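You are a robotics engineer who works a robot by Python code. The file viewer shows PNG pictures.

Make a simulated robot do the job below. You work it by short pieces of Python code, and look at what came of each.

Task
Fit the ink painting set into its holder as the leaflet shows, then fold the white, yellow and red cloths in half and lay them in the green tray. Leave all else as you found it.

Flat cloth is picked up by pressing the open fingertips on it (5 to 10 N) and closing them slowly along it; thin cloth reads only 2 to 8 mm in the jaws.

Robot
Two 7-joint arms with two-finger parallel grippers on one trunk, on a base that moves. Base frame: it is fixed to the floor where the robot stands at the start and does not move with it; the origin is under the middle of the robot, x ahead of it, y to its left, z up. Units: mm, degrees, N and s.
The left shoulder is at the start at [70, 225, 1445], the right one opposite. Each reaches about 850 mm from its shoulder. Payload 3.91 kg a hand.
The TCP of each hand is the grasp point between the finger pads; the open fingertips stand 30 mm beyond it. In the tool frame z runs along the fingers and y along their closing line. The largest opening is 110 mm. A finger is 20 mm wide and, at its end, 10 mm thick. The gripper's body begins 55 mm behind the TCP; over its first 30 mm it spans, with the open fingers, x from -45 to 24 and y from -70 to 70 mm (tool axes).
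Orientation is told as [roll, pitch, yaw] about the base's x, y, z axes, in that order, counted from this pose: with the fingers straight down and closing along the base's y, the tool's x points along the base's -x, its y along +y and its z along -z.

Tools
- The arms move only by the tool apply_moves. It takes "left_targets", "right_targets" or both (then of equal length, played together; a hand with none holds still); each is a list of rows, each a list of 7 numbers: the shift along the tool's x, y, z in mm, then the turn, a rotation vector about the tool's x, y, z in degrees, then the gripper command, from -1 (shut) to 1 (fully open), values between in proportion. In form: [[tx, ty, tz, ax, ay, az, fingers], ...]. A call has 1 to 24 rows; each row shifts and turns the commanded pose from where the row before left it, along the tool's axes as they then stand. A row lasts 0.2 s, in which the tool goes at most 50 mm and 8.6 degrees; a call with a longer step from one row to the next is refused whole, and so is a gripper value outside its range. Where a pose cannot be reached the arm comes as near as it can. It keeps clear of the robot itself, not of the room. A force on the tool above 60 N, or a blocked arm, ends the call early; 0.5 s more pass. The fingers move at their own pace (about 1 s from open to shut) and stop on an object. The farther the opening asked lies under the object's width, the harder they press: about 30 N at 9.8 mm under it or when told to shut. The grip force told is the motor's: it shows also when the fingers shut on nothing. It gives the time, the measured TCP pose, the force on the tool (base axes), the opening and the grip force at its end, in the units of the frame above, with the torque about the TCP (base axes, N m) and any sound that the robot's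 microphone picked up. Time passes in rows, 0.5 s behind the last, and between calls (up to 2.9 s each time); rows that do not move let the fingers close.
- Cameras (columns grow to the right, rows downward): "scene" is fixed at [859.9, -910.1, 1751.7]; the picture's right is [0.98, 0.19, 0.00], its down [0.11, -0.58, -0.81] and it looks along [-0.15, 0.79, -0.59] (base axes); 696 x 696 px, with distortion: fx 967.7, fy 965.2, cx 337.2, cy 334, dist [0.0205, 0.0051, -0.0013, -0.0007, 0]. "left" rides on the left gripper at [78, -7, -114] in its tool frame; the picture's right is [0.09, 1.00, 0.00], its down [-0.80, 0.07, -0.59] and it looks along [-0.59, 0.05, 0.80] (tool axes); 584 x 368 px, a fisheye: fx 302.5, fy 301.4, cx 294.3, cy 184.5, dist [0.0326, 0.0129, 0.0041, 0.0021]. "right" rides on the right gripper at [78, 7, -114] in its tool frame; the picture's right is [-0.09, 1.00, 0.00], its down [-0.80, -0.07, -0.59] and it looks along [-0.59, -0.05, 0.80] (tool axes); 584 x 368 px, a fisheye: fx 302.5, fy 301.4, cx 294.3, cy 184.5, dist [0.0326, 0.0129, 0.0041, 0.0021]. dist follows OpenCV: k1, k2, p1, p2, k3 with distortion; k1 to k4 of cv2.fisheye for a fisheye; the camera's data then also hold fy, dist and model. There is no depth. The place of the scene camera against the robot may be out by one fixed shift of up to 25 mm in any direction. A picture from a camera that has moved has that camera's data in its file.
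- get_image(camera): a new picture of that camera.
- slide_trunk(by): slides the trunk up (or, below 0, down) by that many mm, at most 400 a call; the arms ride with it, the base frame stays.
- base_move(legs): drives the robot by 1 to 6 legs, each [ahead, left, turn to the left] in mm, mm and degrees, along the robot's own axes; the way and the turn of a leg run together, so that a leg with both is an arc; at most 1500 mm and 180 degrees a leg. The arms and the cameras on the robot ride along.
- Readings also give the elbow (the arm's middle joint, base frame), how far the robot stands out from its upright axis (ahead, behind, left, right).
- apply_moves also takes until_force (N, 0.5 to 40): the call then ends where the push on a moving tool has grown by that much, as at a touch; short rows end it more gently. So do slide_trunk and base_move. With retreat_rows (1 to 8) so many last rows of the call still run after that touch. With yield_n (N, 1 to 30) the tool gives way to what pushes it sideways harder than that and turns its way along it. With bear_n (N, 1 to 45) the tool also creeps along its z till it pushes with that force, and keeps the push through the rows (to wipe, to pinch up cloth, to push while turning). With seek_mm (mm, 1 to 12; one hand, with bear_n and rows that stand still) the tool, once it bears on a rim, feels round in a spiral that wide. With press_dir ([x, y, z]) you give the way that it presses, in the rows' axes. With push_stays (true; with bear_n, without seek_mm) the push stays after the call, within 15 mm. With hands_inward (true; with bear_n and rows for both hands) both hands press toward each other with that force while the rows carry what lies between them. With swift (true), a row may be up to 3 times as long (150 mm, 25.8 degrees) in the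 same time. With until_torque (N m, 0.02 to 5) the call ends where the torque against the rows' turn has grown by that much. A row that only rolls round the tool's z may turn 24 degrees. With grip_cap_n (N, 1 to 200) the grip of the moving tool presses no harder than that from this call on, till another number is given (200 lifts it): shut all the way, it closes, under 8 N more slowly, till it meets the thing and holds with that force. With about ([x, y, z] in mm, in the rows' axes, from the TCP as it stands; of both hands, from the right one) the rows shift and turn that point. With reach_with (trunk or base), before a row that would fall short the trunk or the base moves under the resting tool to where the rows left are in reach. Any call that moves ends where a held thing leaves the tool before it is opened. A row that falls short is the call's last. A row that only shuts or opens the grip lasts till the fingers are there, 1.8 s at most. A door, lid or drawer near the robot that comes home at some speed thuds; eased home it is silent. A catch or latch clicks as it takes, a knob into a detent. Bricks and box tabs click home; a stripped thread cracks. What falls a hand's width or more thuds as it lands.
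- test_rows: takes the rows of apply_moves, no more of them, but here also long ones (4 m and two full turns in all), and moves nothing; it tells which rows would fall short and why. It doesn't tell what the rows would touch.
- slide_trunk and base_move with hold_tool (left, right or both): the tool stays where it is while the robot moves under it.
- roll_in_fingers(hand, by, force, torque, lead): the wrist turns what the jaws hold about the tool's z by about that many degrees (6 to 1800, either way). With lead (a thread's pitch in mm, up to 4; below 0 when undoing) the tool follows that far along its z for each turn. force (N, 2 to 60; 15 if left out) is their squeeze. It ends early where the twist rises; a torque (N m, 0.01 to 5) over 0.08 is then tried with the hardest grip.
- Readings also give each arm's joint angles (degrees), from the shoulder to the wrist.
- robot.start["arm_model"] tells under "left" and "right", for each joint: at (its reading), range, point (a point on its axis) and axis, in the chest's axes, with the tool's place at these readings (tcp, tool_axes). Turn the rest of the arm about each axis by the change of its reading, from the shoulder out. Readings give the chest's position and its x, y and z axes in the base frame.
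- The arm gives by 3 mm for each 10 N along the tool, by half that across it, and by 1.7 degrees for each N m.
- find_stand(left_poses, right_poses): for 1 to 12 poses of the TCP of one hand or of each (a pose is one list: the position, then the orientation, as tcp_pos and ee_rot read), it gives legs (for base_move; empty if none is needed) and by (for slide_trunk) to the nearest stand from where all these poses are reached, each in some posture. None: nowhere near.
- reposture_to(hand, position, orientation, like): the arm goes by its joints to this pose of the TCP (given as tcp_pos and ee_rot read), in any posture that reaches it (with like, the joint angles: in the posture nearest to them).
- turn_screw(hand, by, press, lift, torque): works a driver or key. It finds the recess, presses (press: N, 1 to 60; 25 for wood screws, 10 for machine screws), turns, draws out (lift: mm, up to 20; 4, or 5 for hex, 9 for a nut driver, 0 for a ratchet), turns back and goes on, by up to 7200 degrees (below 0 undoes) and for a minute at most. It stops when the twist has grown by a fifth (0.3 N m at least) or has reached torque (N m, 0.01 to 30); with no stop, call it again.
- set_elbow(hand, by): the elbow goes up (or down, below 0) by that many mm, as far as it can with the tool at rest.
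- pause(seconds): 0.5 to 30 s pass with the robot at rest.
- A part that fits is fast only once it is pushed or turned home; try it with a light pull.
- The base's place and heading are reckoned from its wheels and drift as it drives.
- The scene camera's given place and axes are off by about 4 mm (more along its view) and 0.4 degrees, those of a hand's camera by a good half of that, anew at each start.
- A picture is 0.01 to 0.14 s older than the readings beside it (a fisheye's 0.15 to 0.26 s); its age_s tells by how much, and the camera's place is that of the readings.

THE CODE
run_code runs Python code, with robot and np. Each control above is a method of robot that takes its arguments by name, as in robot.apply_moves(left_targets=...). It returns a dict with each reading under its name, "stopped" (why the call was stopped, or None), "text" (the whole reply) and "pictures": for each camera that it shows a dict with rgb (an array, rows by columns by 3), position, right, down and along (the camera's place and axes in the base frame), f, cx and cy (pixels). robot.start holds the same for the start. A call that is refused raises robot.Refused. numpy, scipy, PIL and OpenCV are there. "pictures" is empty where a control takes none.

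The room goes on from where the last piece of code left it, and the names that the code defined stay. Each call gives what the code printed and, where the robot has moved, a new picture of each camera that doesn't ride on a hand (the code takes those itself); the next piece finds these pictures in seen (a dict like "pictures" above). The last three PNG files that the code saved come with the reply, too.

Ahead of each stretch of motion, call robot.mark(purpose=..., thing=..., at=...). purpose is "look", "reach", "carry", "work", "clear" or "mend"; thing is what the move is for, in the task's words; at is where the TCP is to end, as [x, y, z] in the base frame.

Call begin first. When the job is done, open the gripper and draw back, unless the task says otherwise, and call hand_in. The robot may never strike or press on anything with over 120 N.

Request:
begin()

```text
The code runs in /workdir/runs/start0.
time_s: 0.0
left_tcp_pos: [336.1, 167.2, 1004.9]
left_ee_rot: [0.1, 0.2, 0.1]
left_ft_force: [0.0, 0.0, 0.0]
left_moment: [0.0, 0.0, 0.0]
left_gripper_width: 110.1
left_grip_force: 0.0
left_joint angles: [-20.5, -3.9, -2.5, 119.4, -26.9, -100.2, 27.6]
left_elbow: [-16.1, 204.0, 1158.0]
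right_tcp_pos: [425.2, -126.0, 990.6]
right_ee_rot: [0.1, -0.1, -0.3]
right_ft_force: [0.0, 0.0, 0.0]
right_moment: [0.0, 0.0, 0.0]
right_gripper_width: 110.1
right_grip_force: 0.1
right_joint angles: [-2.5, 0.0, -14.3, 101.5, -4.0, -98.9, 18.6]
right_elbow: [76.0, -220.0, 1144.0]
trunk travel left (down, up): [-940.0, 0.0]
robot x, y, heading: [1.0, -3.0, -0.1]
stands out: [470.0, 260.0, 280.0, 280.0]
chest position: [3.2, 0.1, 1444.8]
chest axes: [[1.0, 0.0, -0.0022], [0.0, 1.0, -0.0001], [0.0022, 0.0001, 1.0]]
at 0 s; pictures: scene
```

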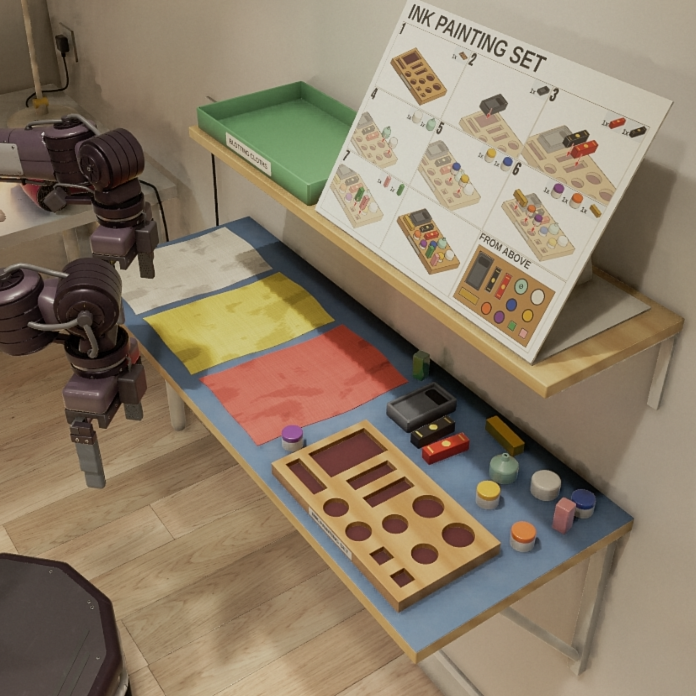

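```python
from PIL import Image
import cv2, json
print(robot.start.keys())
for k,v in robot.start.items():
    if k not in ('pictures','text'): print(k, v)
pic = robot.start['pictures']['scene']
print({k:v for k,v in pic.items() if k!='rgb'})
im = Image.fromarray(pic['rgb'])
im.save('scene0.png')
im.crop((300,0,696,380)).resize((1584,1520),Image.LANCZOS).save('leaflet.png')
im.crop((250,330,650,670)).resize((1600,1360),Image.LANCZOS).save('parts.png')
```

```text
dict_keys(['stopped', 'text', 'time_s', 'left_tcp_pos', 'left_ee_rot', 'left_ft_force', 'left_moment', 'left_gripper_width', 'left_grip_force', 'left_joint angles', 'left_elbow', 'right_tcp_pos', 'right_ee_rot', 'right_ft_force', 'right_moment', 'right_gripper_width', 'right_grip_force', 'right_joint angles', 'right_elbow', 'trunk travel left (down, up)', 'robot x, y, heading', 'stands out', 'chest position', 'chest axes', 'pictures', 'arm_model'])
stopped None
time_s 0.0
left_tcp_pos [336.1, 167.2, 1004.9]
left_ee_rot [0.1, 0.2, 0.1]
left_ft_force [0.0, 0.0, 0.0]
left_moment [0.0, 0.0, 0.0]
left_gripper_width 110.1
left_grip_force 0.0
left_joint angles [-20.5, -3.9, -2.5, 119.4, -26.9, -100.2, 27.6]
left_elbow [-16.1, 204.0, 1158.0]
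right_tcp_pos [425.2, -126.0, 990.6]
right_ee_rot [0.1, -0.1, -0.3]
right_ft_force [0.0, 0.0, 0.0]
right_moment [0.0, 0.0, 0.0]
right_gripper_width 110.1
right_grip_force 0.1
right_joint angles [-2.5, 0.0, -14.3, 101.5, -4.0, -98.9, 18.6]
right_elbow [76.0, -220.0, 1144.0]
trunk travel left (down, up) [-940.0, 0.0]
robot x, y, heading [1.0, -3.0, -0.1]
stands out [470.0, 260.0, 280.0, 280.0]
chest position [3.2, 0.1, 1444.8]
chest axes [[1.0, 0.0, -0.0022], [0.0, 1.0, -0.0001], [0.0022, 0.0001, 1.0]]
arm_model {'left': {'at': [-20.49, -3.86, -2.5, 119.42, -26.87, -100.18, 27.57], 'range': [[-66.0, 170.0], [-23.0, 147.0], [-147.0, 147.0], [2.0, 144.0], [-84.0, 84.0], [-115.0, 115.0], [-172.0, 172.0]], 'point': [[66.8, 154.9, 0.4], [66.8, 224.9, 0.4], [35.5, 218.8, -83.8], [-18.6, 203.8, -287.1], [265.9, 200.8, -261.5], [331.4, 166.7, -248.2], [331.4, 166.8, -303.2]], 'axis': [[0.0, -1.0, -0.0001], [0.9375, 0.0, -0.348], [0.3472, 0.0673, 0.9354], [-0.0175, -0.9968, 0.0782], [-0.1581, 0.08, 0.9842], [-0.4619, -0.8869, -0.0021], [-0.0014, -0.0016, 1.0]], 'slides': [False, False, False, False, False, False, False], 'tcp': [331.6, 167.0, -438.2], 'tool_axes': [[-1.0, -0.001, -0.0014], [-0.001, 1.0, 0.0016], [0.0014, 0.0016, -1.0]]}, 'right': {'at': [-2.51, -0.04, -14.33, 101.53, -4.04, -98.88, 18.56], 'range': [[-66.0, 170.0], [-23.0, 147.0], [-147.0, 147.0], [2.0, 144.0], [-84.0, 84.0], [-115.0, 115.0], [-172.0, 172.0]], 'point': [[66.8, -155.1, 0.3], [66.8, -225.1, 0.3], [63.0, -225.1, -89.6], [73.7, -219.9, -300.2], [349.4, -149.9, -274.3], [419.7, -126.6, -262.2], [420.0, -126.5, -317.2]], 'axis': [[0.0, -1.0, -0.0001], [-0.9991, 0.0, 0.0417], [-0.0417, 0.0009, -0.9991], [0.2473, -0.9689, -0.0111], [0.1527, 0.0503, -0.987], [0.3141, -0.9494, 0.0002], [0.0061, 0.0018, -1.0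]], 'slides': [False, False, False, False, False, False, False], 'tcp': [420.8, -126.3, -452.2], 'tool_axes': [[-1.0, 0.0044, -0.0061], [0.0044, 1.0, 0.0019], [0.0061, 0.0018, -1.0]]}}
{'position': array([ 859.9, -910.1, 1751.7]), 'right': array([0.9818, 0.1901, 0.    ]), 'down': array([ 0.1118, -0.5775, -0.8087]), 'along': array([-0.1537,  0.7939, -0.5882]), 'f': 967.7, 'cx': 337.2, 'cy': 334.0, 'fy': 965.2, 'dist': array([ 0.0205,  0.0051, -0.0013, -0.0007,  0.    ]), 'model': 'radial', 'age_s': 0.047}
at 0 s; pictures: scene0.png, leaflet.png, parts.png
```

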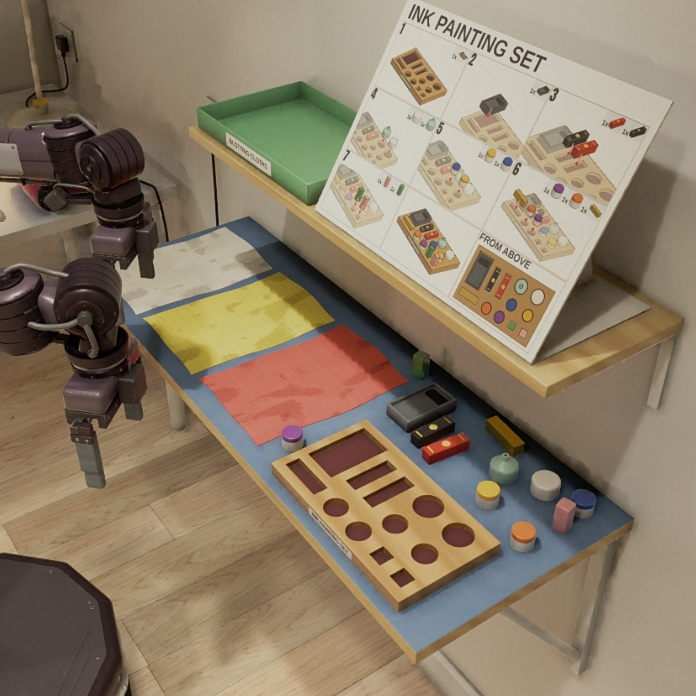

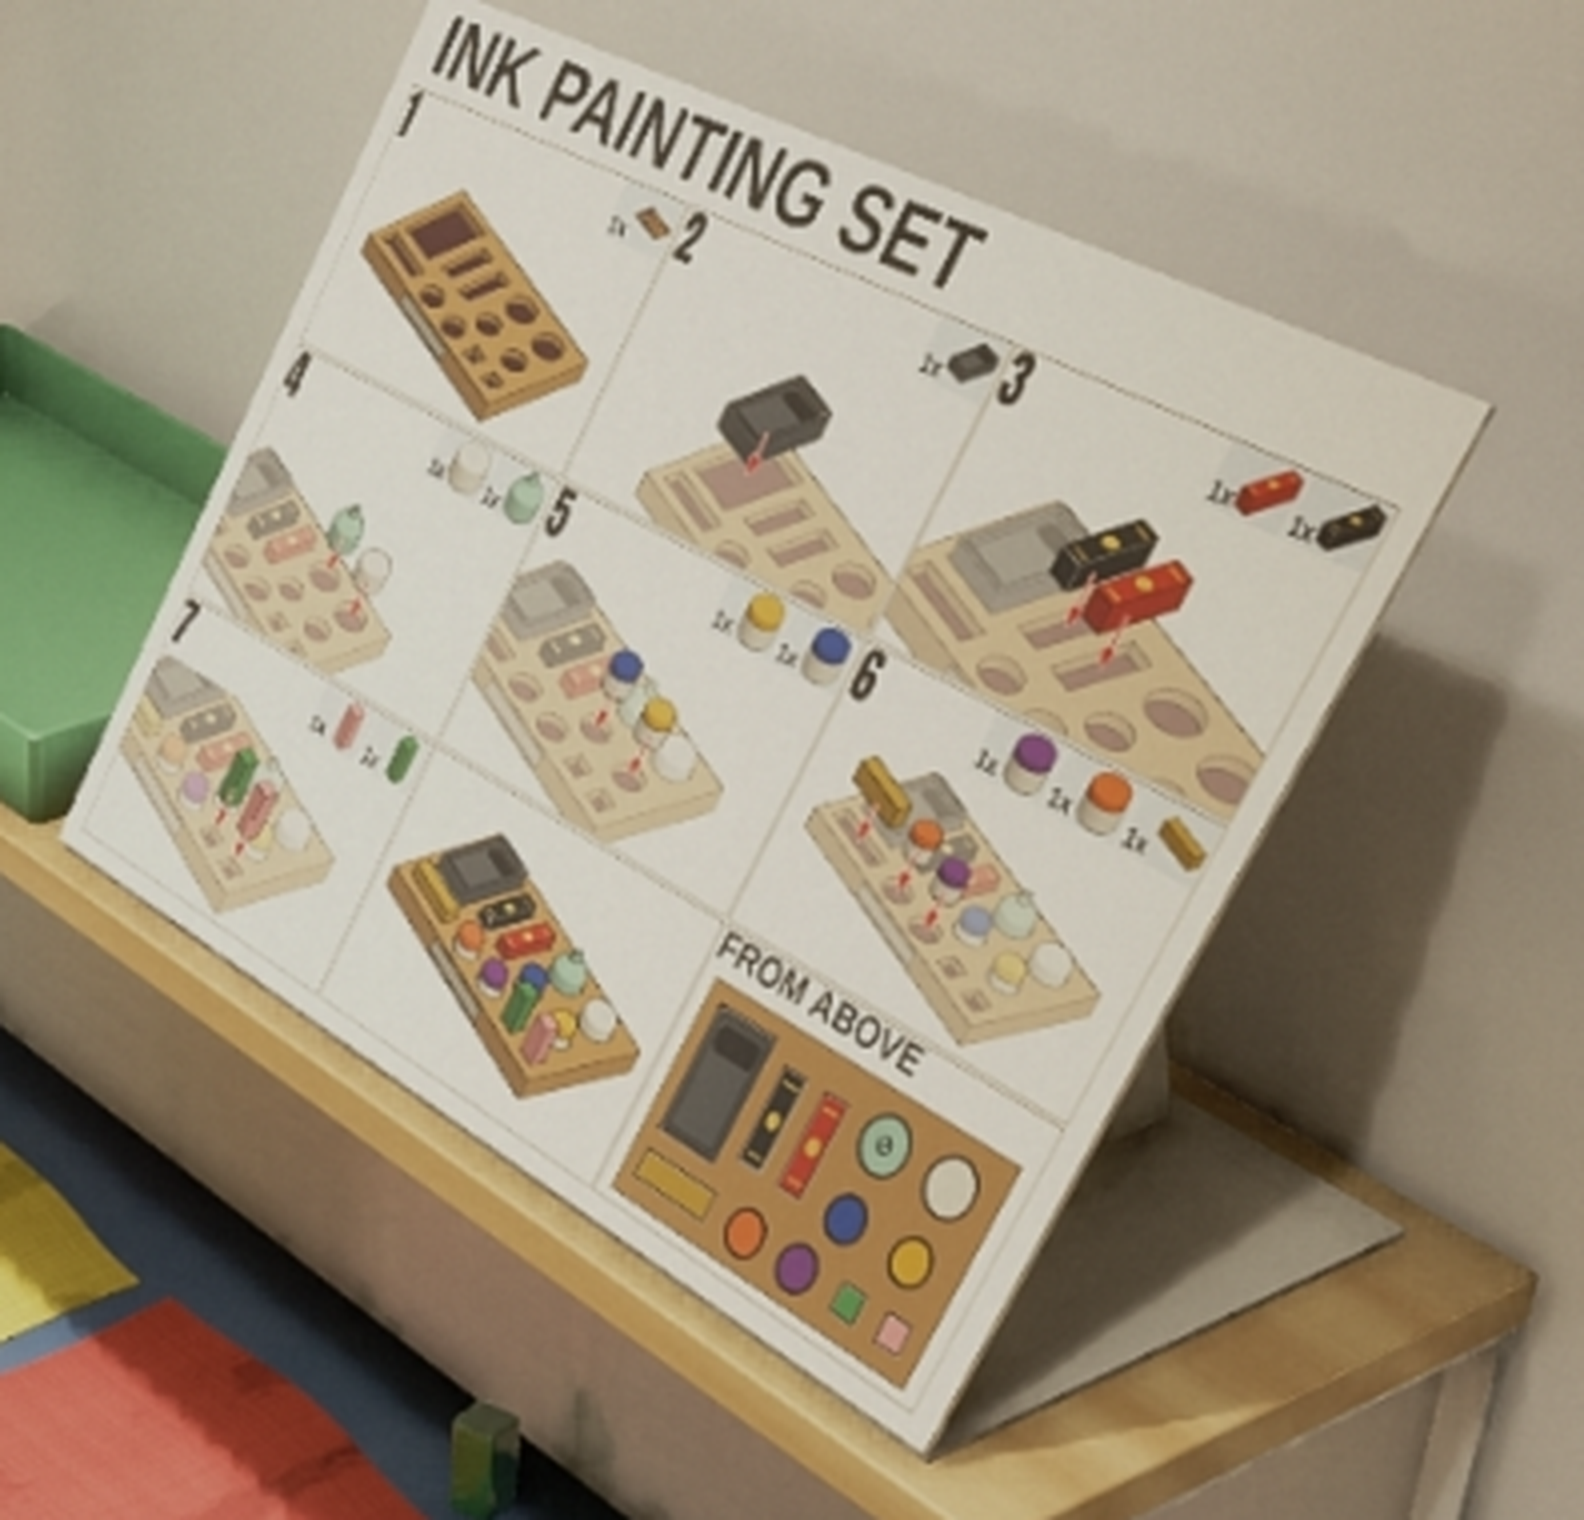

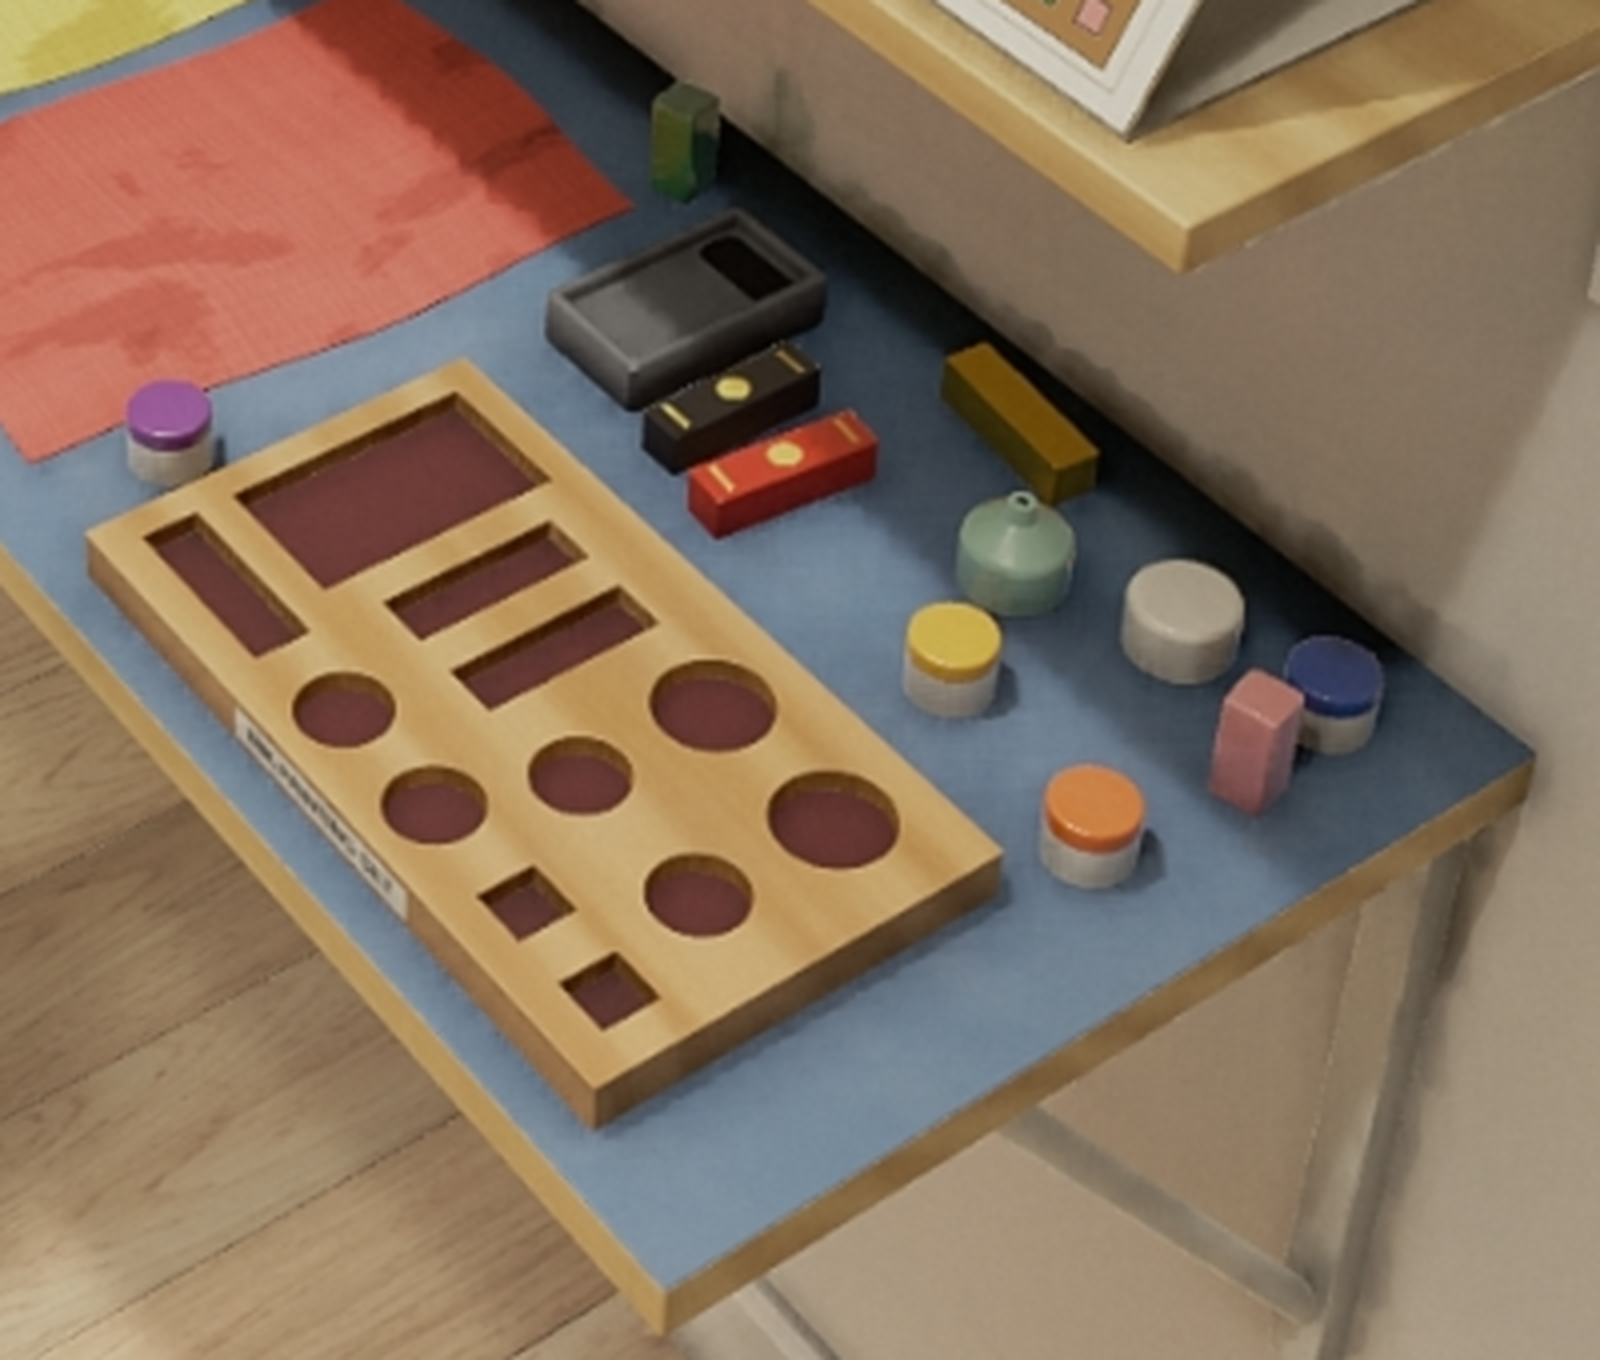

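```python
L0 = robot.get_image(camera='left'); R0 = robot.get_image(camera='right')
print(L0.keys()); print(L0['text'])
for n,r in (('left',L0),('right',R0)):
    p=r['pictures'][n]
    print({k:v for k,v in p.items() if k!='rgb'})
    Image.fromarray(p['rgb']).resize((1168,736),Image.LANCZOS).save(n+'0.png')
```

```text
dict_keys(['stopped', 'text', 'taken', 'pictures'])
taken
{'position': array([ 259.7,  158.9, 1119. ]), 'right': array([-9.000e-02,  9.959e-01,  7.000e-04]), 'down': array([0.8027, 0.0722, 0.5919]), 'along': array([ 0.5896,  0.0539, -0.8059]), 'f': 302.5, 'cx': 294.3, 'cy': 184.5, 'fy': 301.4, 'dist': array([0.0326, 0.0129, 0.0041, 0.0021]), 'model': 'fisheye', 'age_s': 0.209}
{'position': array([ 347.1, -119.7, 1104.2]), 'right': array([9.130e-02, 9.958e-01, 7.000e-04]), 'down': array([ 0.7999, -0.0738,  0.5956]), 'along': array([ 0.5931, -0.0538, -0.8033]), 'f': 302.5, 'cx': 294.3, 'cy': 184.5, 'fy': 301.4, 'dist': array([0.0326, 0.0129, 0.0041, 0.0021]), 'model': 'fisheye', 'age_s': 0.231}
at 0 s; pictures: left0.png, right0.png
```

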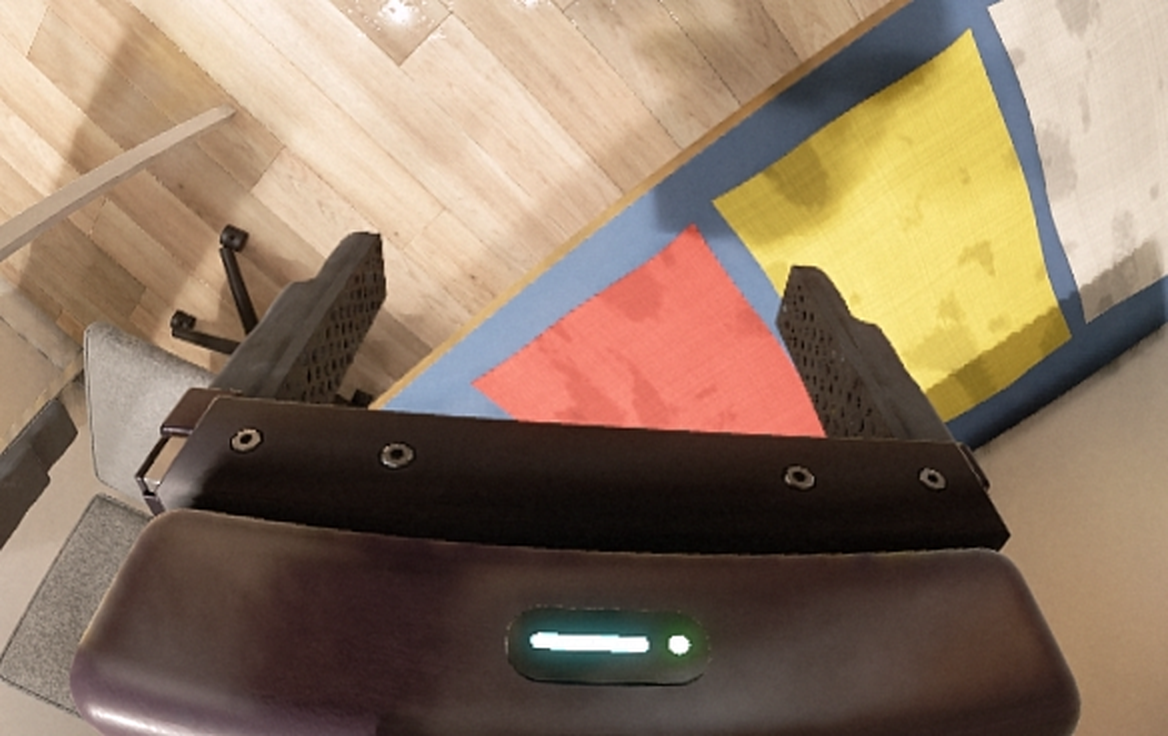

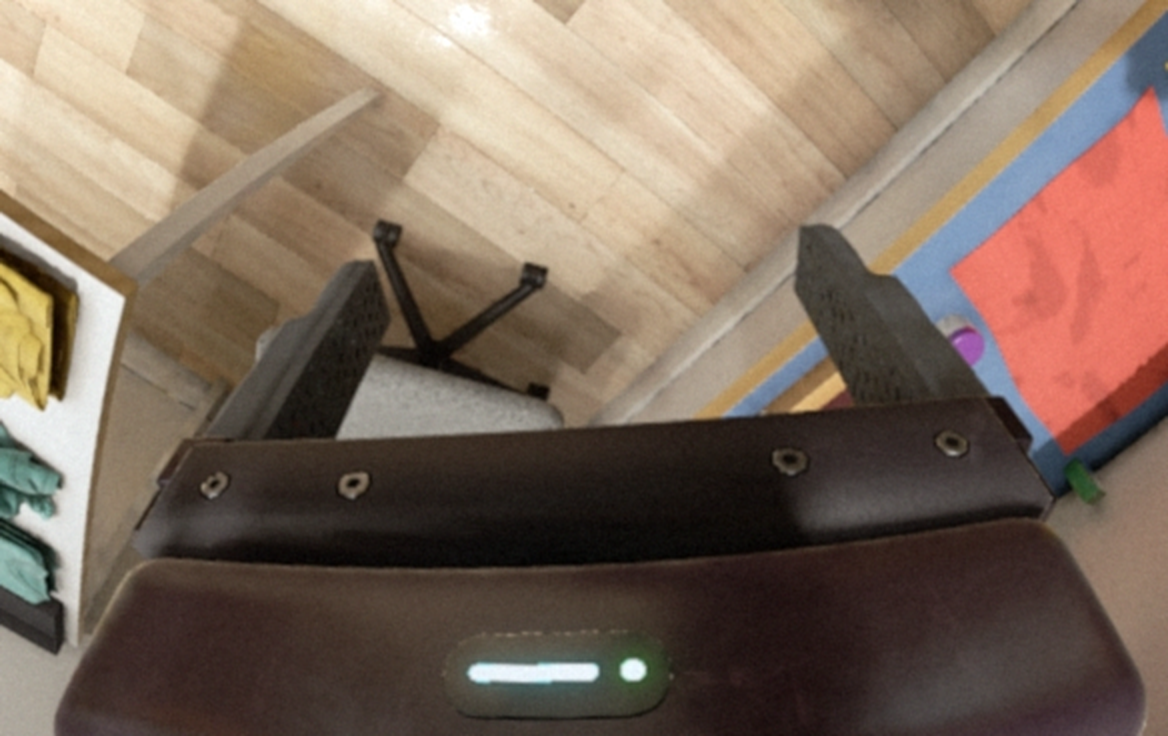

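```python
from scipy.spatial.transform import Rotation as Rot
from scipy.optimize import least_squares
np.set_printoptions(precision=1, suppress=True, linewidth=160)
def camR(p):
    M=np.array([p['right'],p['down'],p['along']],float).T
    U,S,Vt=np.linalg.svd(M); return U@Vt
def Kof(p): return np.array([[p['f'],0,p['cx']],[0,p['fy'],p['cy']],[0,0,1.]])
def rays(p,uv):
    uv=np.asarray(uv,float).reshape(-1,2)
    if p['model']=='fisheye':
        xd=(uv[:,0]-p['cx'])/p['f']; yd=(uv[:,1]-p['cy'])/p['fy']
        td=np.hypot(xd,yd); k=p['dist']; t=td.copy()
        for i in range(20):
            f=t*(1+k[0]*t**2+k[1]*t**4+k[2]*t**6+k[3]*t**8)-td
            df=1+3*k[0]*t**2+5*k[1]*t**4+7*k[2]*t**6+9*k[3]*t**8
            t-=f/df
        s=np.sin(t)/np.maximum(td,1e-9)
        d=np.stack([xd*s,yd*s,np.cos(t)],1)
    else:
        n=cv2.undistortPoints(uv.reshape(-1,1,2),Kof(p),np.array(p['dist'])).reshape(-1,2)
        d=np.c_[n,np.ones(len(n))]; d/=np.linalg.norm(d,axis=1)[:,None]
    return d@camR(p).T
def proj(p,X):
    X=np.asarray(X,float).reshape(-1,3)
    c=(X-p['position'])@camR(p)
    if p['model']=='fisheye':
        r=np.hypot(c[:,0],c[:,1]); t=np.arctan2(r,c[:,2]); k=p['dist']
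        td=t*(1+k[0]*t**2+k[1]*t**4+k[2]*t**6+k[3]*t**8)
        s=td/np.maximum(r,1e-9)
        return np.stack([p['cx']+p['f']*c[:,0]*s,p['cy']+p['fy']*c[:,1]*s],1)
    x=c[:,0]/c[:,2]; y=c[:,1]/c[:,2]; k1,k2,p1,p2,k3=p['dist']; r2=x*x+y*y
    g=1+k1*r2+k2*r2**2+k3*r2**3
    xd=x*g+2*p1*x*y+p2*(r2+2*x*x); yd=y*g+p1*(r2+2*y*y)+2*p2*x*y
    return np.stack([p['cx']+p['f']*xd,p['cy']+p['fy']*yd],1)
def onz(p,uv,z):
    d=rays(p,uv); t=(z-p['position'][2])/d[:,2]
    return p['position']+d*t[:,None]
def tri(obs):
    A=np.zeros((3,3)); b=np.zeros(3)
    for p,uv in obs:
        d=rays(p,uv)[0]; M=np.eye(3)-np.outer(d,d); A+=M; b+=M@p['position']
    X=np.linalg.solve(A,b)
    res=[np.linalg.norm(np.cross(X-p['position'],rays(p,uv)[0])) for p,uv in obs]
    return X,np.array(res)
S0=robot.start['pictures']['scene']; PL0=L0['pictures']['left']; PR0=R0['pictures']['right']
h=lambda u,v:((u+.5)/2-.5,(v+.5)/2-.5)
for nm,obs in dict(
 red_fr=[(S0,(258,445)),(PL0,h(473,383)),(PR0,h(950,270))],
 red_fl=[(S0,(202,378)),(PL0,h(694,224)),(PR0,h(1153,88))],
 red_br=[(S0,(408,382)),(PR0,h(1066,455))],
 y_fr=[(S0,(192,373)),(PL0,h(712,201))],
 y_fl=[(S0,(145,318)),(PL0,h(970,29))],
 y_br=[(S0,(333,319)),(PL0,h(945,421))],
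 y_bl=[(S0,(283,272)),(PL0,h(1071,336))],
 redLR=[(PL0,h(473,383)),(PR0,h(950,270))],
 redLR2=[(PL0,h(694,224)),(PR0,h(1153,88))],
 ).items(): print(nm,*tri(obs))
```

```text
red_fr [535.2 105.8 774.1] [9.  7.6 6. ]
red_fl [400.9 245.7 772.6] [12.5  9.8  9.2]
red_br [740.3 311.3 769. ] [1.9 1.9]
y_fr [387.4 251.6 771.6] [9.1 9.1]
y_fl [249.8 401.1 759.1] [10.3 10.3]
y_br [575.1 529.4 724.6] [5. 5.]
y_bl [457.1 615.  749.6] [4.4 4.4]
redLR [523.6 100.8 784.7] [0.2 0.2]
redLR2 [390.2 233.  789.7] [1. 1.]
at 0 s; pictures: none, as the robot has not moved
```

```python
im=Image.fromarray(S0['rgb'])
im.crop((40,200,240,500)).resize((1000,1500),Image.LANCZOS).save('a.png')
im.crop((100,190,440,460)).resize((1700,1350),Image.LANCZOS).save('b.png')
im.crop((170,60,400,240)).resize((1380,1080),Image.LANCZOS).save('c.png')
for c,yy in ((robot.start['right_tcp_pos'],1),(robot.start['left_tcp_pos'],1)):
    c=np.array(c)
    for s in (-1,1):
        print(proj(S0,[c+[dx,s*dy,-30] for dx in (-10,10) for dy in (55,65)]).round(1).tolist())
```

```text
[[77.4, 480.8], [73.9, 486.9], [93.9, 483.1], [90.5, 489.3]]
[[113.4, 418.9], [116.4, 413.7], [128.7, 420.9], [131.7, 415.7]]
[[100.5, 318.3], [97.7, 322.3], [114.1, 319.8], [111.4, 323.9]]
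[[129.0, 276.5], [131.4, 273.0], [141.9, 277.9], [144.2, 274.4]]
at 0 s; pictures: a.png, b.png, c.png
```

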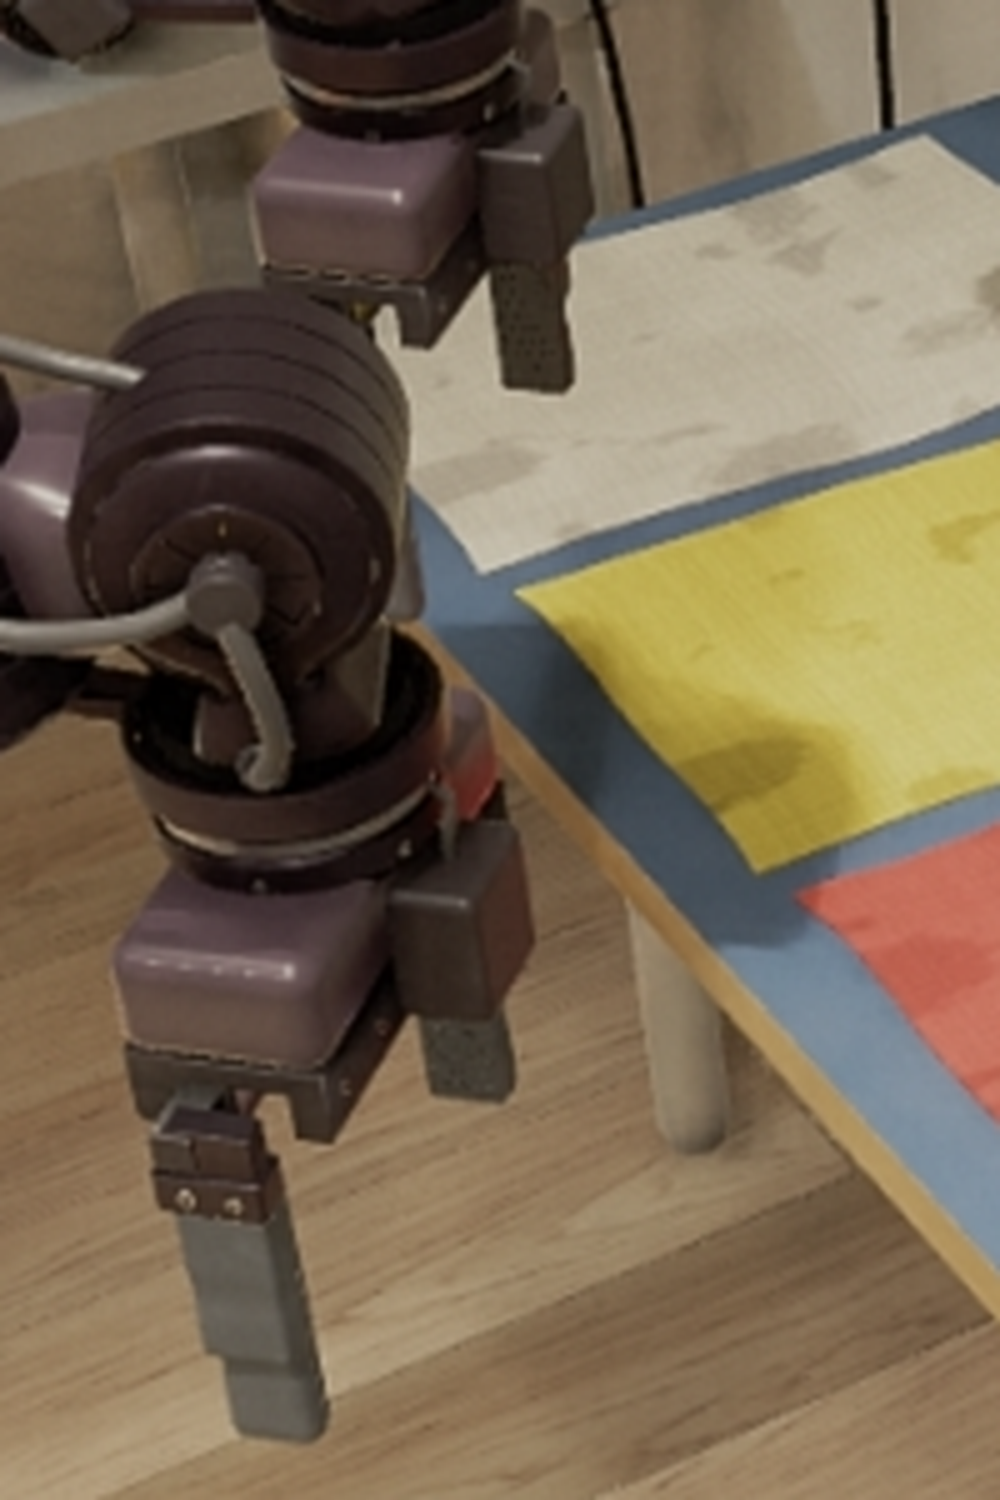

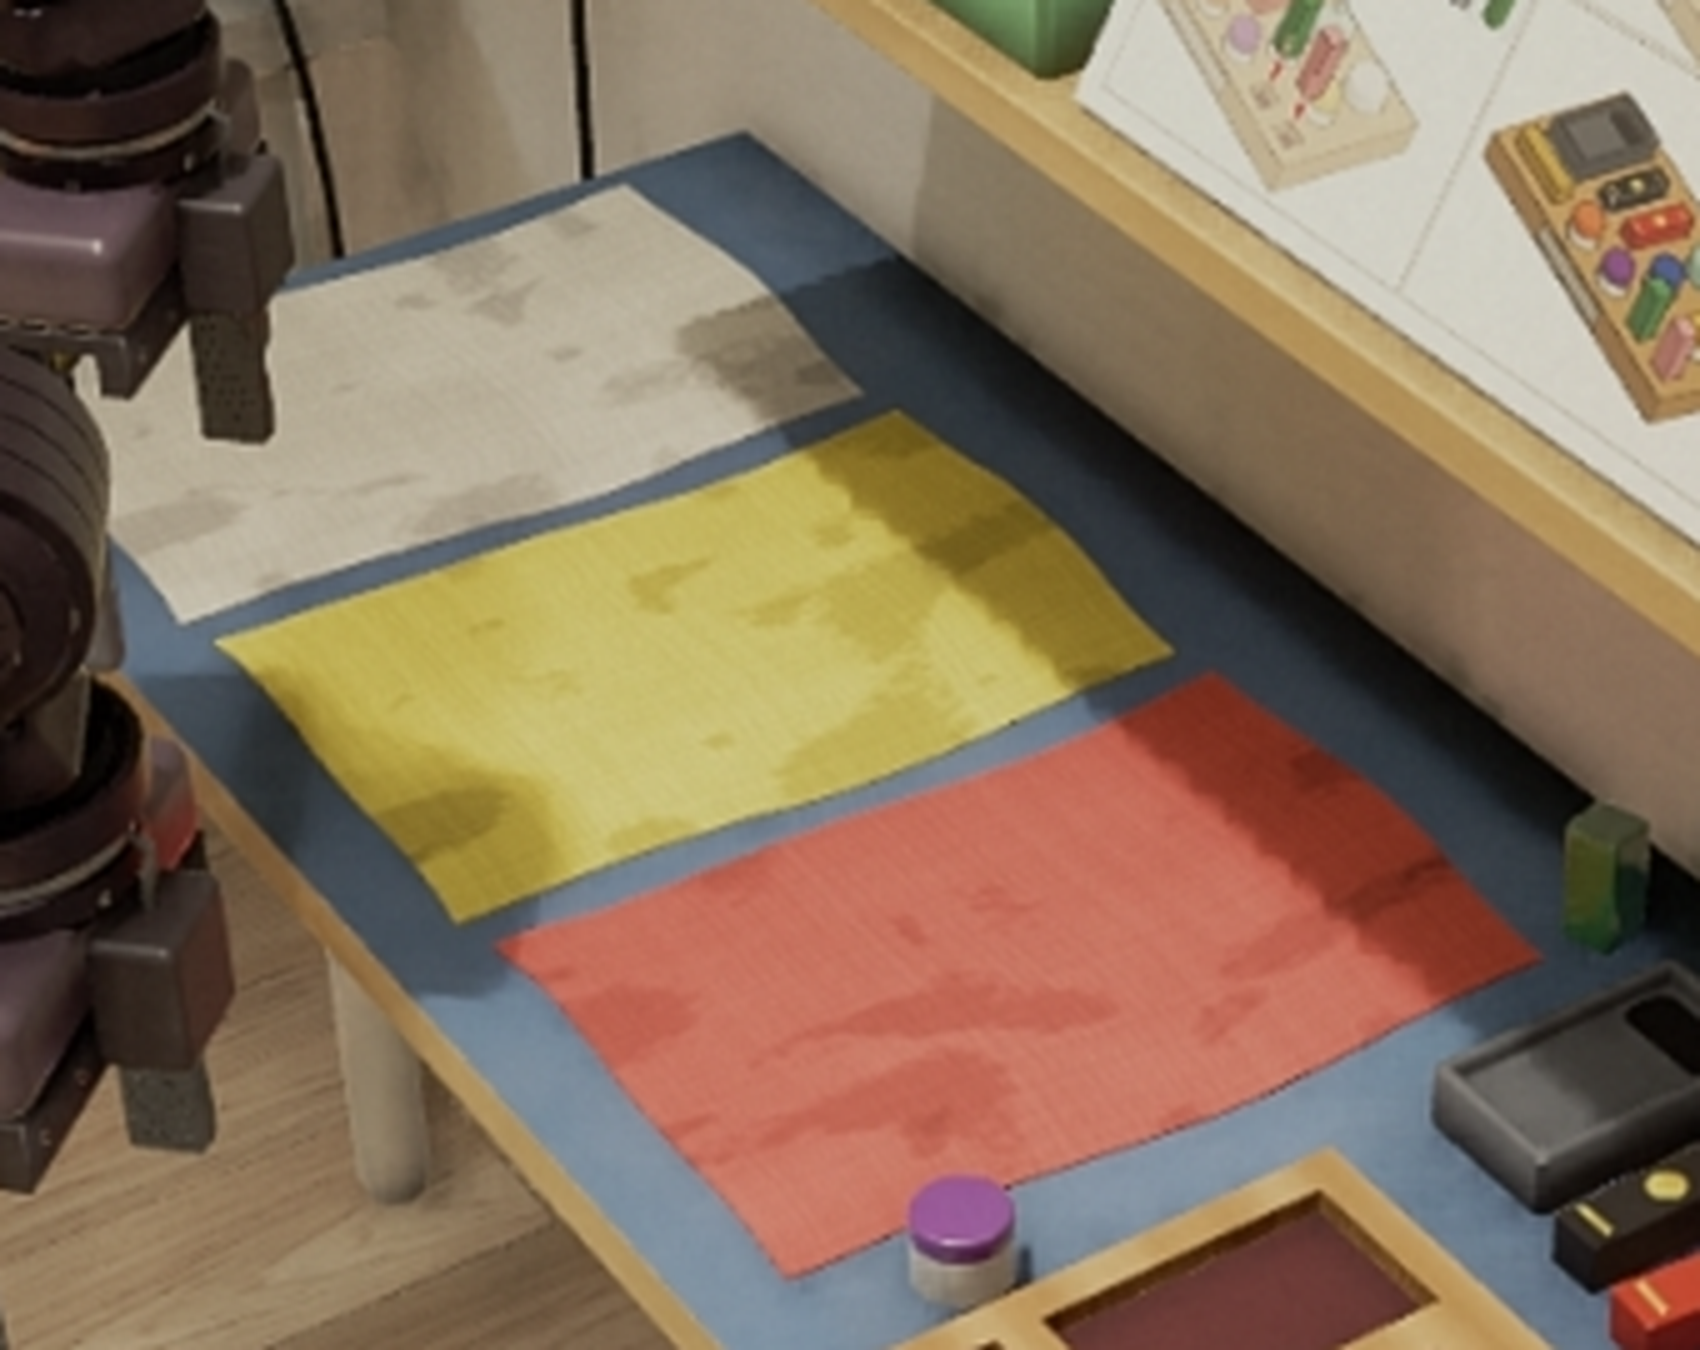

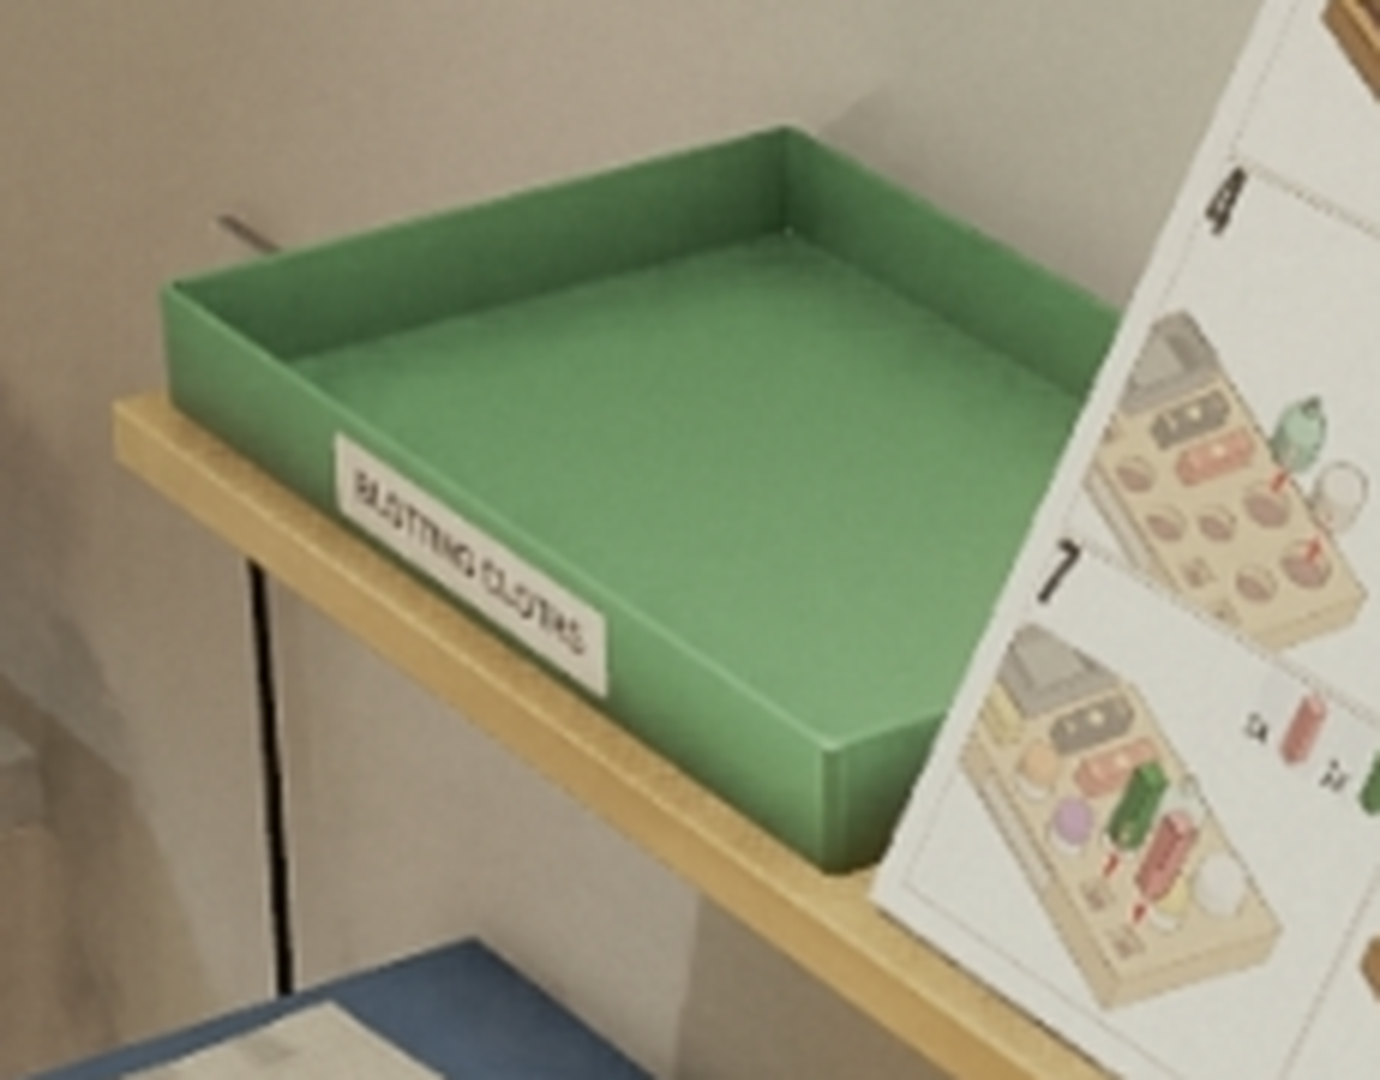

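```python
def cr(x0,y0,s): return lambda u,v:(x0+(u+.5)/s-.5,y0+(v+.5)/s-.5)
A=cr(40,200,5); B=cr(100,190,5); C=cr(170,60,6); P=cr(250,330,4); Lf=cr(300,0,4)
cR=np.array(robot.start['right_tcp_pos']); cL=np.array(robot.start['left_tcp_pos'])
known=[(cR+[-10,-65,-30],A(237,1432)),(cR+[10,-65,-30],A(320,1442)),(cR+[-10,55,-30],A(430,1095)),(cR+[10,55,-30],A(507,1102)),(cL+[-10,55,-30],A(503,386)),(cL+[10,55,-30],A(568,392))]
shared=[
 (B(790,1279),[(PL0,h(473,383)),(PR0,h(950,270))]),
 (B(496,945),[(PL0,h(694,224)),(PR0,h(1153,88))]),
 (B(1542,960),[(PR0,h(1066,455))]),
 (B(459,924),[(PL0,h(712,201))]),
 (B(215,641),[(PL0,h(970,29))]),
 (B(897,409),[(PL0,h(1071,336))]),
 (B(182,624),[(PL0,h(988,7))]),
 (B(863,394),[(PL0,h(1087,321))]),
]
def scam(x):
    p=dict(S0); p['position']=S0['position']+x[:3]
    Rm=Rot.from_rotvec(np.radians(x[3:6])).as_matrix()
    for k in ('right','down','along'): p[k]=Rm@S0[k]
    return p
def res(x):
    p=scam(x); r=[]
    for X,uv in known: r+=list(proj(p,X)[0]-uv)
    for uv,o in shared:
        X=onz(p,uv,x[6])[0]
        for q,w in o: r+=list((proj(q,X)[0]-w)/1.5)
    r+=list(x[:3]/15)+list(x[3:6]/0.3)
    return np.array(r)
s=least_squares(res,np.r_[np.zeros(6),780]); print(s.x, s.fun)
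SC=scam(s.x); ZT=s.x[6]
tb=dict(fr=P(665,1293),br=P(1533,752),bl=B(745,131),f1=B(100,668),f2=P(0,545))
for k,v in tb.items(): print(k,onz(SC,v,ZT))
```

```text
[ -5.5  -0.6  -3.9   0.1   0.2   0.5 780.5] [-0.3  0.2 -0.3  0.6  0.4 -0.2  0.3  0.5  1.1 -0.3  0.9 -0.1  0.6  0.1 -1.1  0.4  0.6  0.1 -2.8 -0.2 -0.9 -1.1  0.4  0.6  0.7  0.3  0.6  0.7  0.2  0.6  0.
  0.9 -0.4 -0.  -0.3  0.3  0.7  1.6]
fr [[ 803.  -208.6  780.5]]
br [[1060.7   61.   780.5]]
bl [[326.  769.7 780.5]]
f1 [[210.4 357.  780.5]]
f2 [[527.2  57.2 780.5]]
at 0 s; pictures: none, as the robot has not moved
```

```python
TH=46.2
def Rz(a): return Rot.from_euler('z',a,degrees=True).as_matrix()
RT=Rz(TH)
toT=lambda X:np.asarray(X,float)@RT
toB=lambda U:np.asarray(U,float)@RT.T
def onplane(p,uv,n,d):
    r=rays(p,uv); n=np.asarray(n,float); t=(d-p['position']@n)/(r@n); return p['position']+r*t[:,None]
for k,v in tb.items(): print(k,toT(onz(SC,v,ZT)))
sb=toT(onplane(SC,Lf(1535,1272),RT[:,0],778)); print('shelf back right',sb)
ZS=sb[0,2]
for k,v in dict(sfr=P(1187,228),sfl=C(113,403),tray_fl=C(168,403),tray_fr=C(835,877),tray_bl_in=C(790,232),leaf_l=C(873,903),leaf_r=P(1128,140)).items(): print(k,toT(onz(SC,v,ZS)))
sf=toT(onz(SC,P(1187,228),ZS))[0]
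print('shelf under',toT(onplane(SC,P(1183,273),RT[:,0],sf[0])))
tf=toT(onz(SC,C(835,877),ZS))[0]
t2=toT(onplane(SC,C(833,750),RT[:,0],tf[0]))[0]; print('tray rim',t2)
for v in (C(163,287),C(787,125),C(833,750)): print(toT(onz(SC,v,t2[2])))
lr=toT(onz(SC,P(1128,140),ZS))[0]
print('leaf top',toT(onplane(SC,Lf(1493,403),RT[:,1],lr[1])))
print('holder bottom',[toT(onz(SC,v,ZT)) for v in (P(596,1130),P(88,575),P(1000,892))])
hb=toT(onz(SC,P(596,1130),ZT))[0]
ht=toT(onplane(SC,P(597,1089),RT[:,0],hb[0]))[0]; print(ht)
for v in (P(597,1089),P(86,535),P(464,357),P(1003,851)): print(toT(onz(SC,v,ht[2])))
print('cloths')
for nm,pts in dict(red=[B(790,1279),B(496,945),B(1212,670),B(1542,960)],yel=[B(459,924),B(215,641),B(897,409),B(1175,654)],wh=[B(182,624),B(627,184),B(863,394)]).items():
    print(nm,toT(onz(SC,pts,ZT)))
def topview(p,z,u0,u1,v0,v1,s=2,T=None):
    # picture: up = +u, right = -v
    us=u1-(np.arange(int((u1-u0)*s))+.5)/s; vs=v1-(np.arange(int((v1-v0)*s))+.5)/s
    V,U=np.meshgrid(vs,us); X=toB(np.stack([U,V,np.full_like(U,z)],-1).reshape(-1,3))
    uv=proj(p,X).reshape(*U.shape,2).astype(np.float32)
    return cv2.remap(p['rgb'],uv[...,0],uv[...,1],cv2.INTER_CUBIC)
Image.fromarray(topview(SC,ZT,380,800,-750,320,1.5)).save('a.png')
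```

```text
fr [[ 405.2 -723.9  780.5]]
br [[ 778.2 -723.4  780.5]]
bl [[781.2 297.5 780.5]]
f1 [[403.3  95.2 780.5]]
f2 [[ 406.2 -340.9  780.5]]
shelf back right [[ 778.  -723.5 1109.8]]
sfr [[ 560.1 -724.3 1109.8]]
sfl [[ 563.1   78.9 1109.8]]
tray_fl [[ 575.1   70.5 1109.8]]
tray_fr [[ 575.1 -251.3 1109.8]]
tray_bl_in [[ 774.3   73.5 1109.8]]
leaf_l [[ 575.3 -266.6 1109.8]]
leaf_r [[ 574.  -688.1 1109.8]]
shelf under [[ 560.1 -725.4 1095.2]]
tray rim [ 575.1 -251.7 1142.3]
[[ 576.4   69.6 1142.3]]
[[ 772.5   70.7 1142.3]]
[[ 575.1 -251.7 1142.3]]
leaf top [[ 722.6 -688.1 1372.9]]
holder bottom [array([[ 424.3, -666.3,  780.5]]), array([[ 424. , -372.1,  780.5]]), array([[ 589.4, -666.6,  780.5]])]
[ 424.3 -665.8  799.2]
[[ 424.3 -665.8  799.2]]
[[ 424.5 -371.5  799.2]]
[[ 590.1 -370.7  799.2]]
[[ 589.2 -665.7  799.2]]
cloths
red [[ 437.9 -310.2  780.5]
 [ 442.2 -120.3  780.5]
 [ 717.9 -126.8  780.5]
 [ 712.  -318.9  780.5]]
yel [[ 437.6 -103.8  780.5]
 [ 443.    87.4  780.5]
 [ 718.6   79.9  780.5]
 [ 712.9 -111.5  780.5]]
wh [[438.1 103.5 780.5]
 [719.9 286.9 780.5]
 [713.8  96.3 780.5]]
at 0 s; pictures: a.png
```

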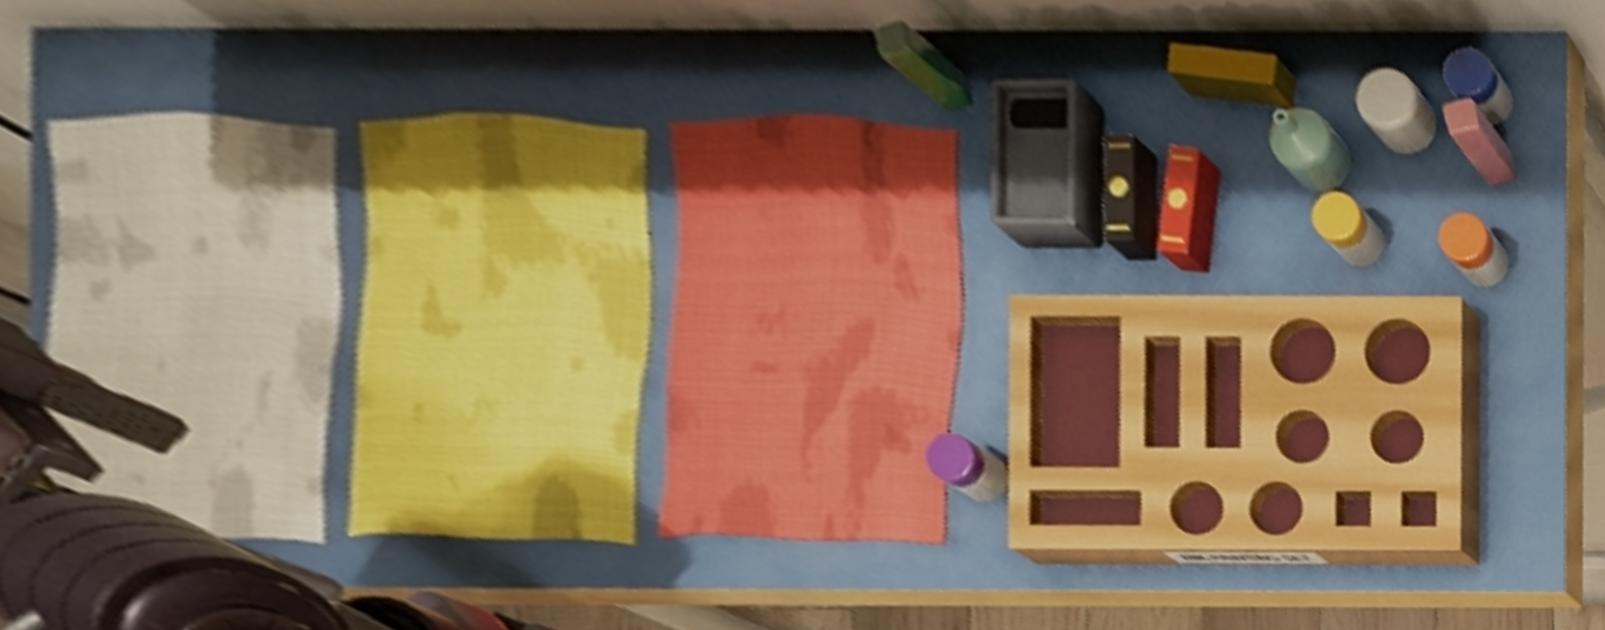

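```python
for nm,uv in dict(c1=h(388,238),c2=h(535,280),c3=h(540,395),hub=h(432,355),leg=h(378,95)).items():
    X=onz(PR0,uv,20)[0]; print(nm,X,toT(X))
for nm,uv in dict(c1=h(233,240),c2=h(183,325),leg=h(230,112)).items():
    X=onz(PL0,uv,20)[0]; print('L',nm,X,toT(X))
for uv in (h(560,410),h(375,355),h(260,340)):
    X=onz(PR0,uv,470)[0]; print('seat',X,toT(X))
X=onz(PR0,h(135,285),750)[0]; print('tablecorner',X,toT(X))
X=onz(SC,(177,428),0)[0]; print('left leg',X,toT(X))
X=onz(SC,(178,185),750)[0]; print('left table',X,toT(X))
X=onz(SC,(0,245),750)[0]; print('left table',X,toT(X))
def sv(img,name,s=1):
    im=Image.fromarray(img)
    if s!=1: im=im.resize((int(im.width*s),int(im.height*s)),Image.LANCZOS)
    im.save(name)
# average a few scene pictures for less grain
ims=[robot.get_image(camera='scene')['pictures']['scene']['rgb'].astype(float) for i in range(8)]
Savg=np.clip(np.mean(ims,0),0,255).astype(np.uint8); SC['rgb']=Savg
Image.fromarray(Savg).crop((375,340,535,480)).resize((1600,1400),Image.BICUBIC).save('a.png')
Image.fromarray(Savg).crop((460,420,620,560)).resize((1600,1400),Image.BICUBIC).save('b.png')
# rectify leaflet
src=np.float32([Lf(432,-15),Lf(1493,403),Lf(930,1460),Lf(62,840)])
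Hm=cv2.getPerspectiveTransform(src,np.float32([[0,0],[1680,0],[1680,1200],[0,1200]]))
Image.fromarray(cv2.warpPerspective(Savg,Hm,(1680,1200),flags=cv2.INTER_CUBIC)).save('c.png')
```

```text
c1 [ 783.2 -563.1   20. ] [ 135.6 -955.    20. ]
c2 [ 912.  -280.8   20. ] [ 428.6 -852.6   20. ]
c3 [1210.5 -311.9   20. ] [  612.7 -1089.6    20. ]
hub [1075.  -538.5   20. ] [  355.4 -1148.6    20. ]
leg [ 497.8 -514.4   20. ] [ -26.7 -715.4   20. ]
L c1 [ 784.8 -567.4   20. ] [ 133.7 -959.1   20. ]
L c2 [1017.4 -772.9   20. ] [  146.4 -1269.2    20. ]
L leg [ 502.7 -522.5   20. ] [ -29.1 -724.5   20. ]
seat [ 881.  -208.4  470. ] [ 459.4 -780.2  470. ]
seat [ 765.2 -443.8  470. ] [ 209.3 -859.4  470. ]
seat [ 723.2 -609.   470. ] [  60.9 -943.5  470. ]
tablecorner [ 493.6 -490.1  750. ] [ -12.1 -695.5  750. ]
left leg [ 29.8 942.8   0. ] [701.1 631.1   0. ]
left table [116.5 928.6 750. ] [750.8 558.6 750. ]
left table [-148.   608.3  750. ] [336.6 527.9 750. ]
at 0 s; pictures: a.png, b.png, c.png
```

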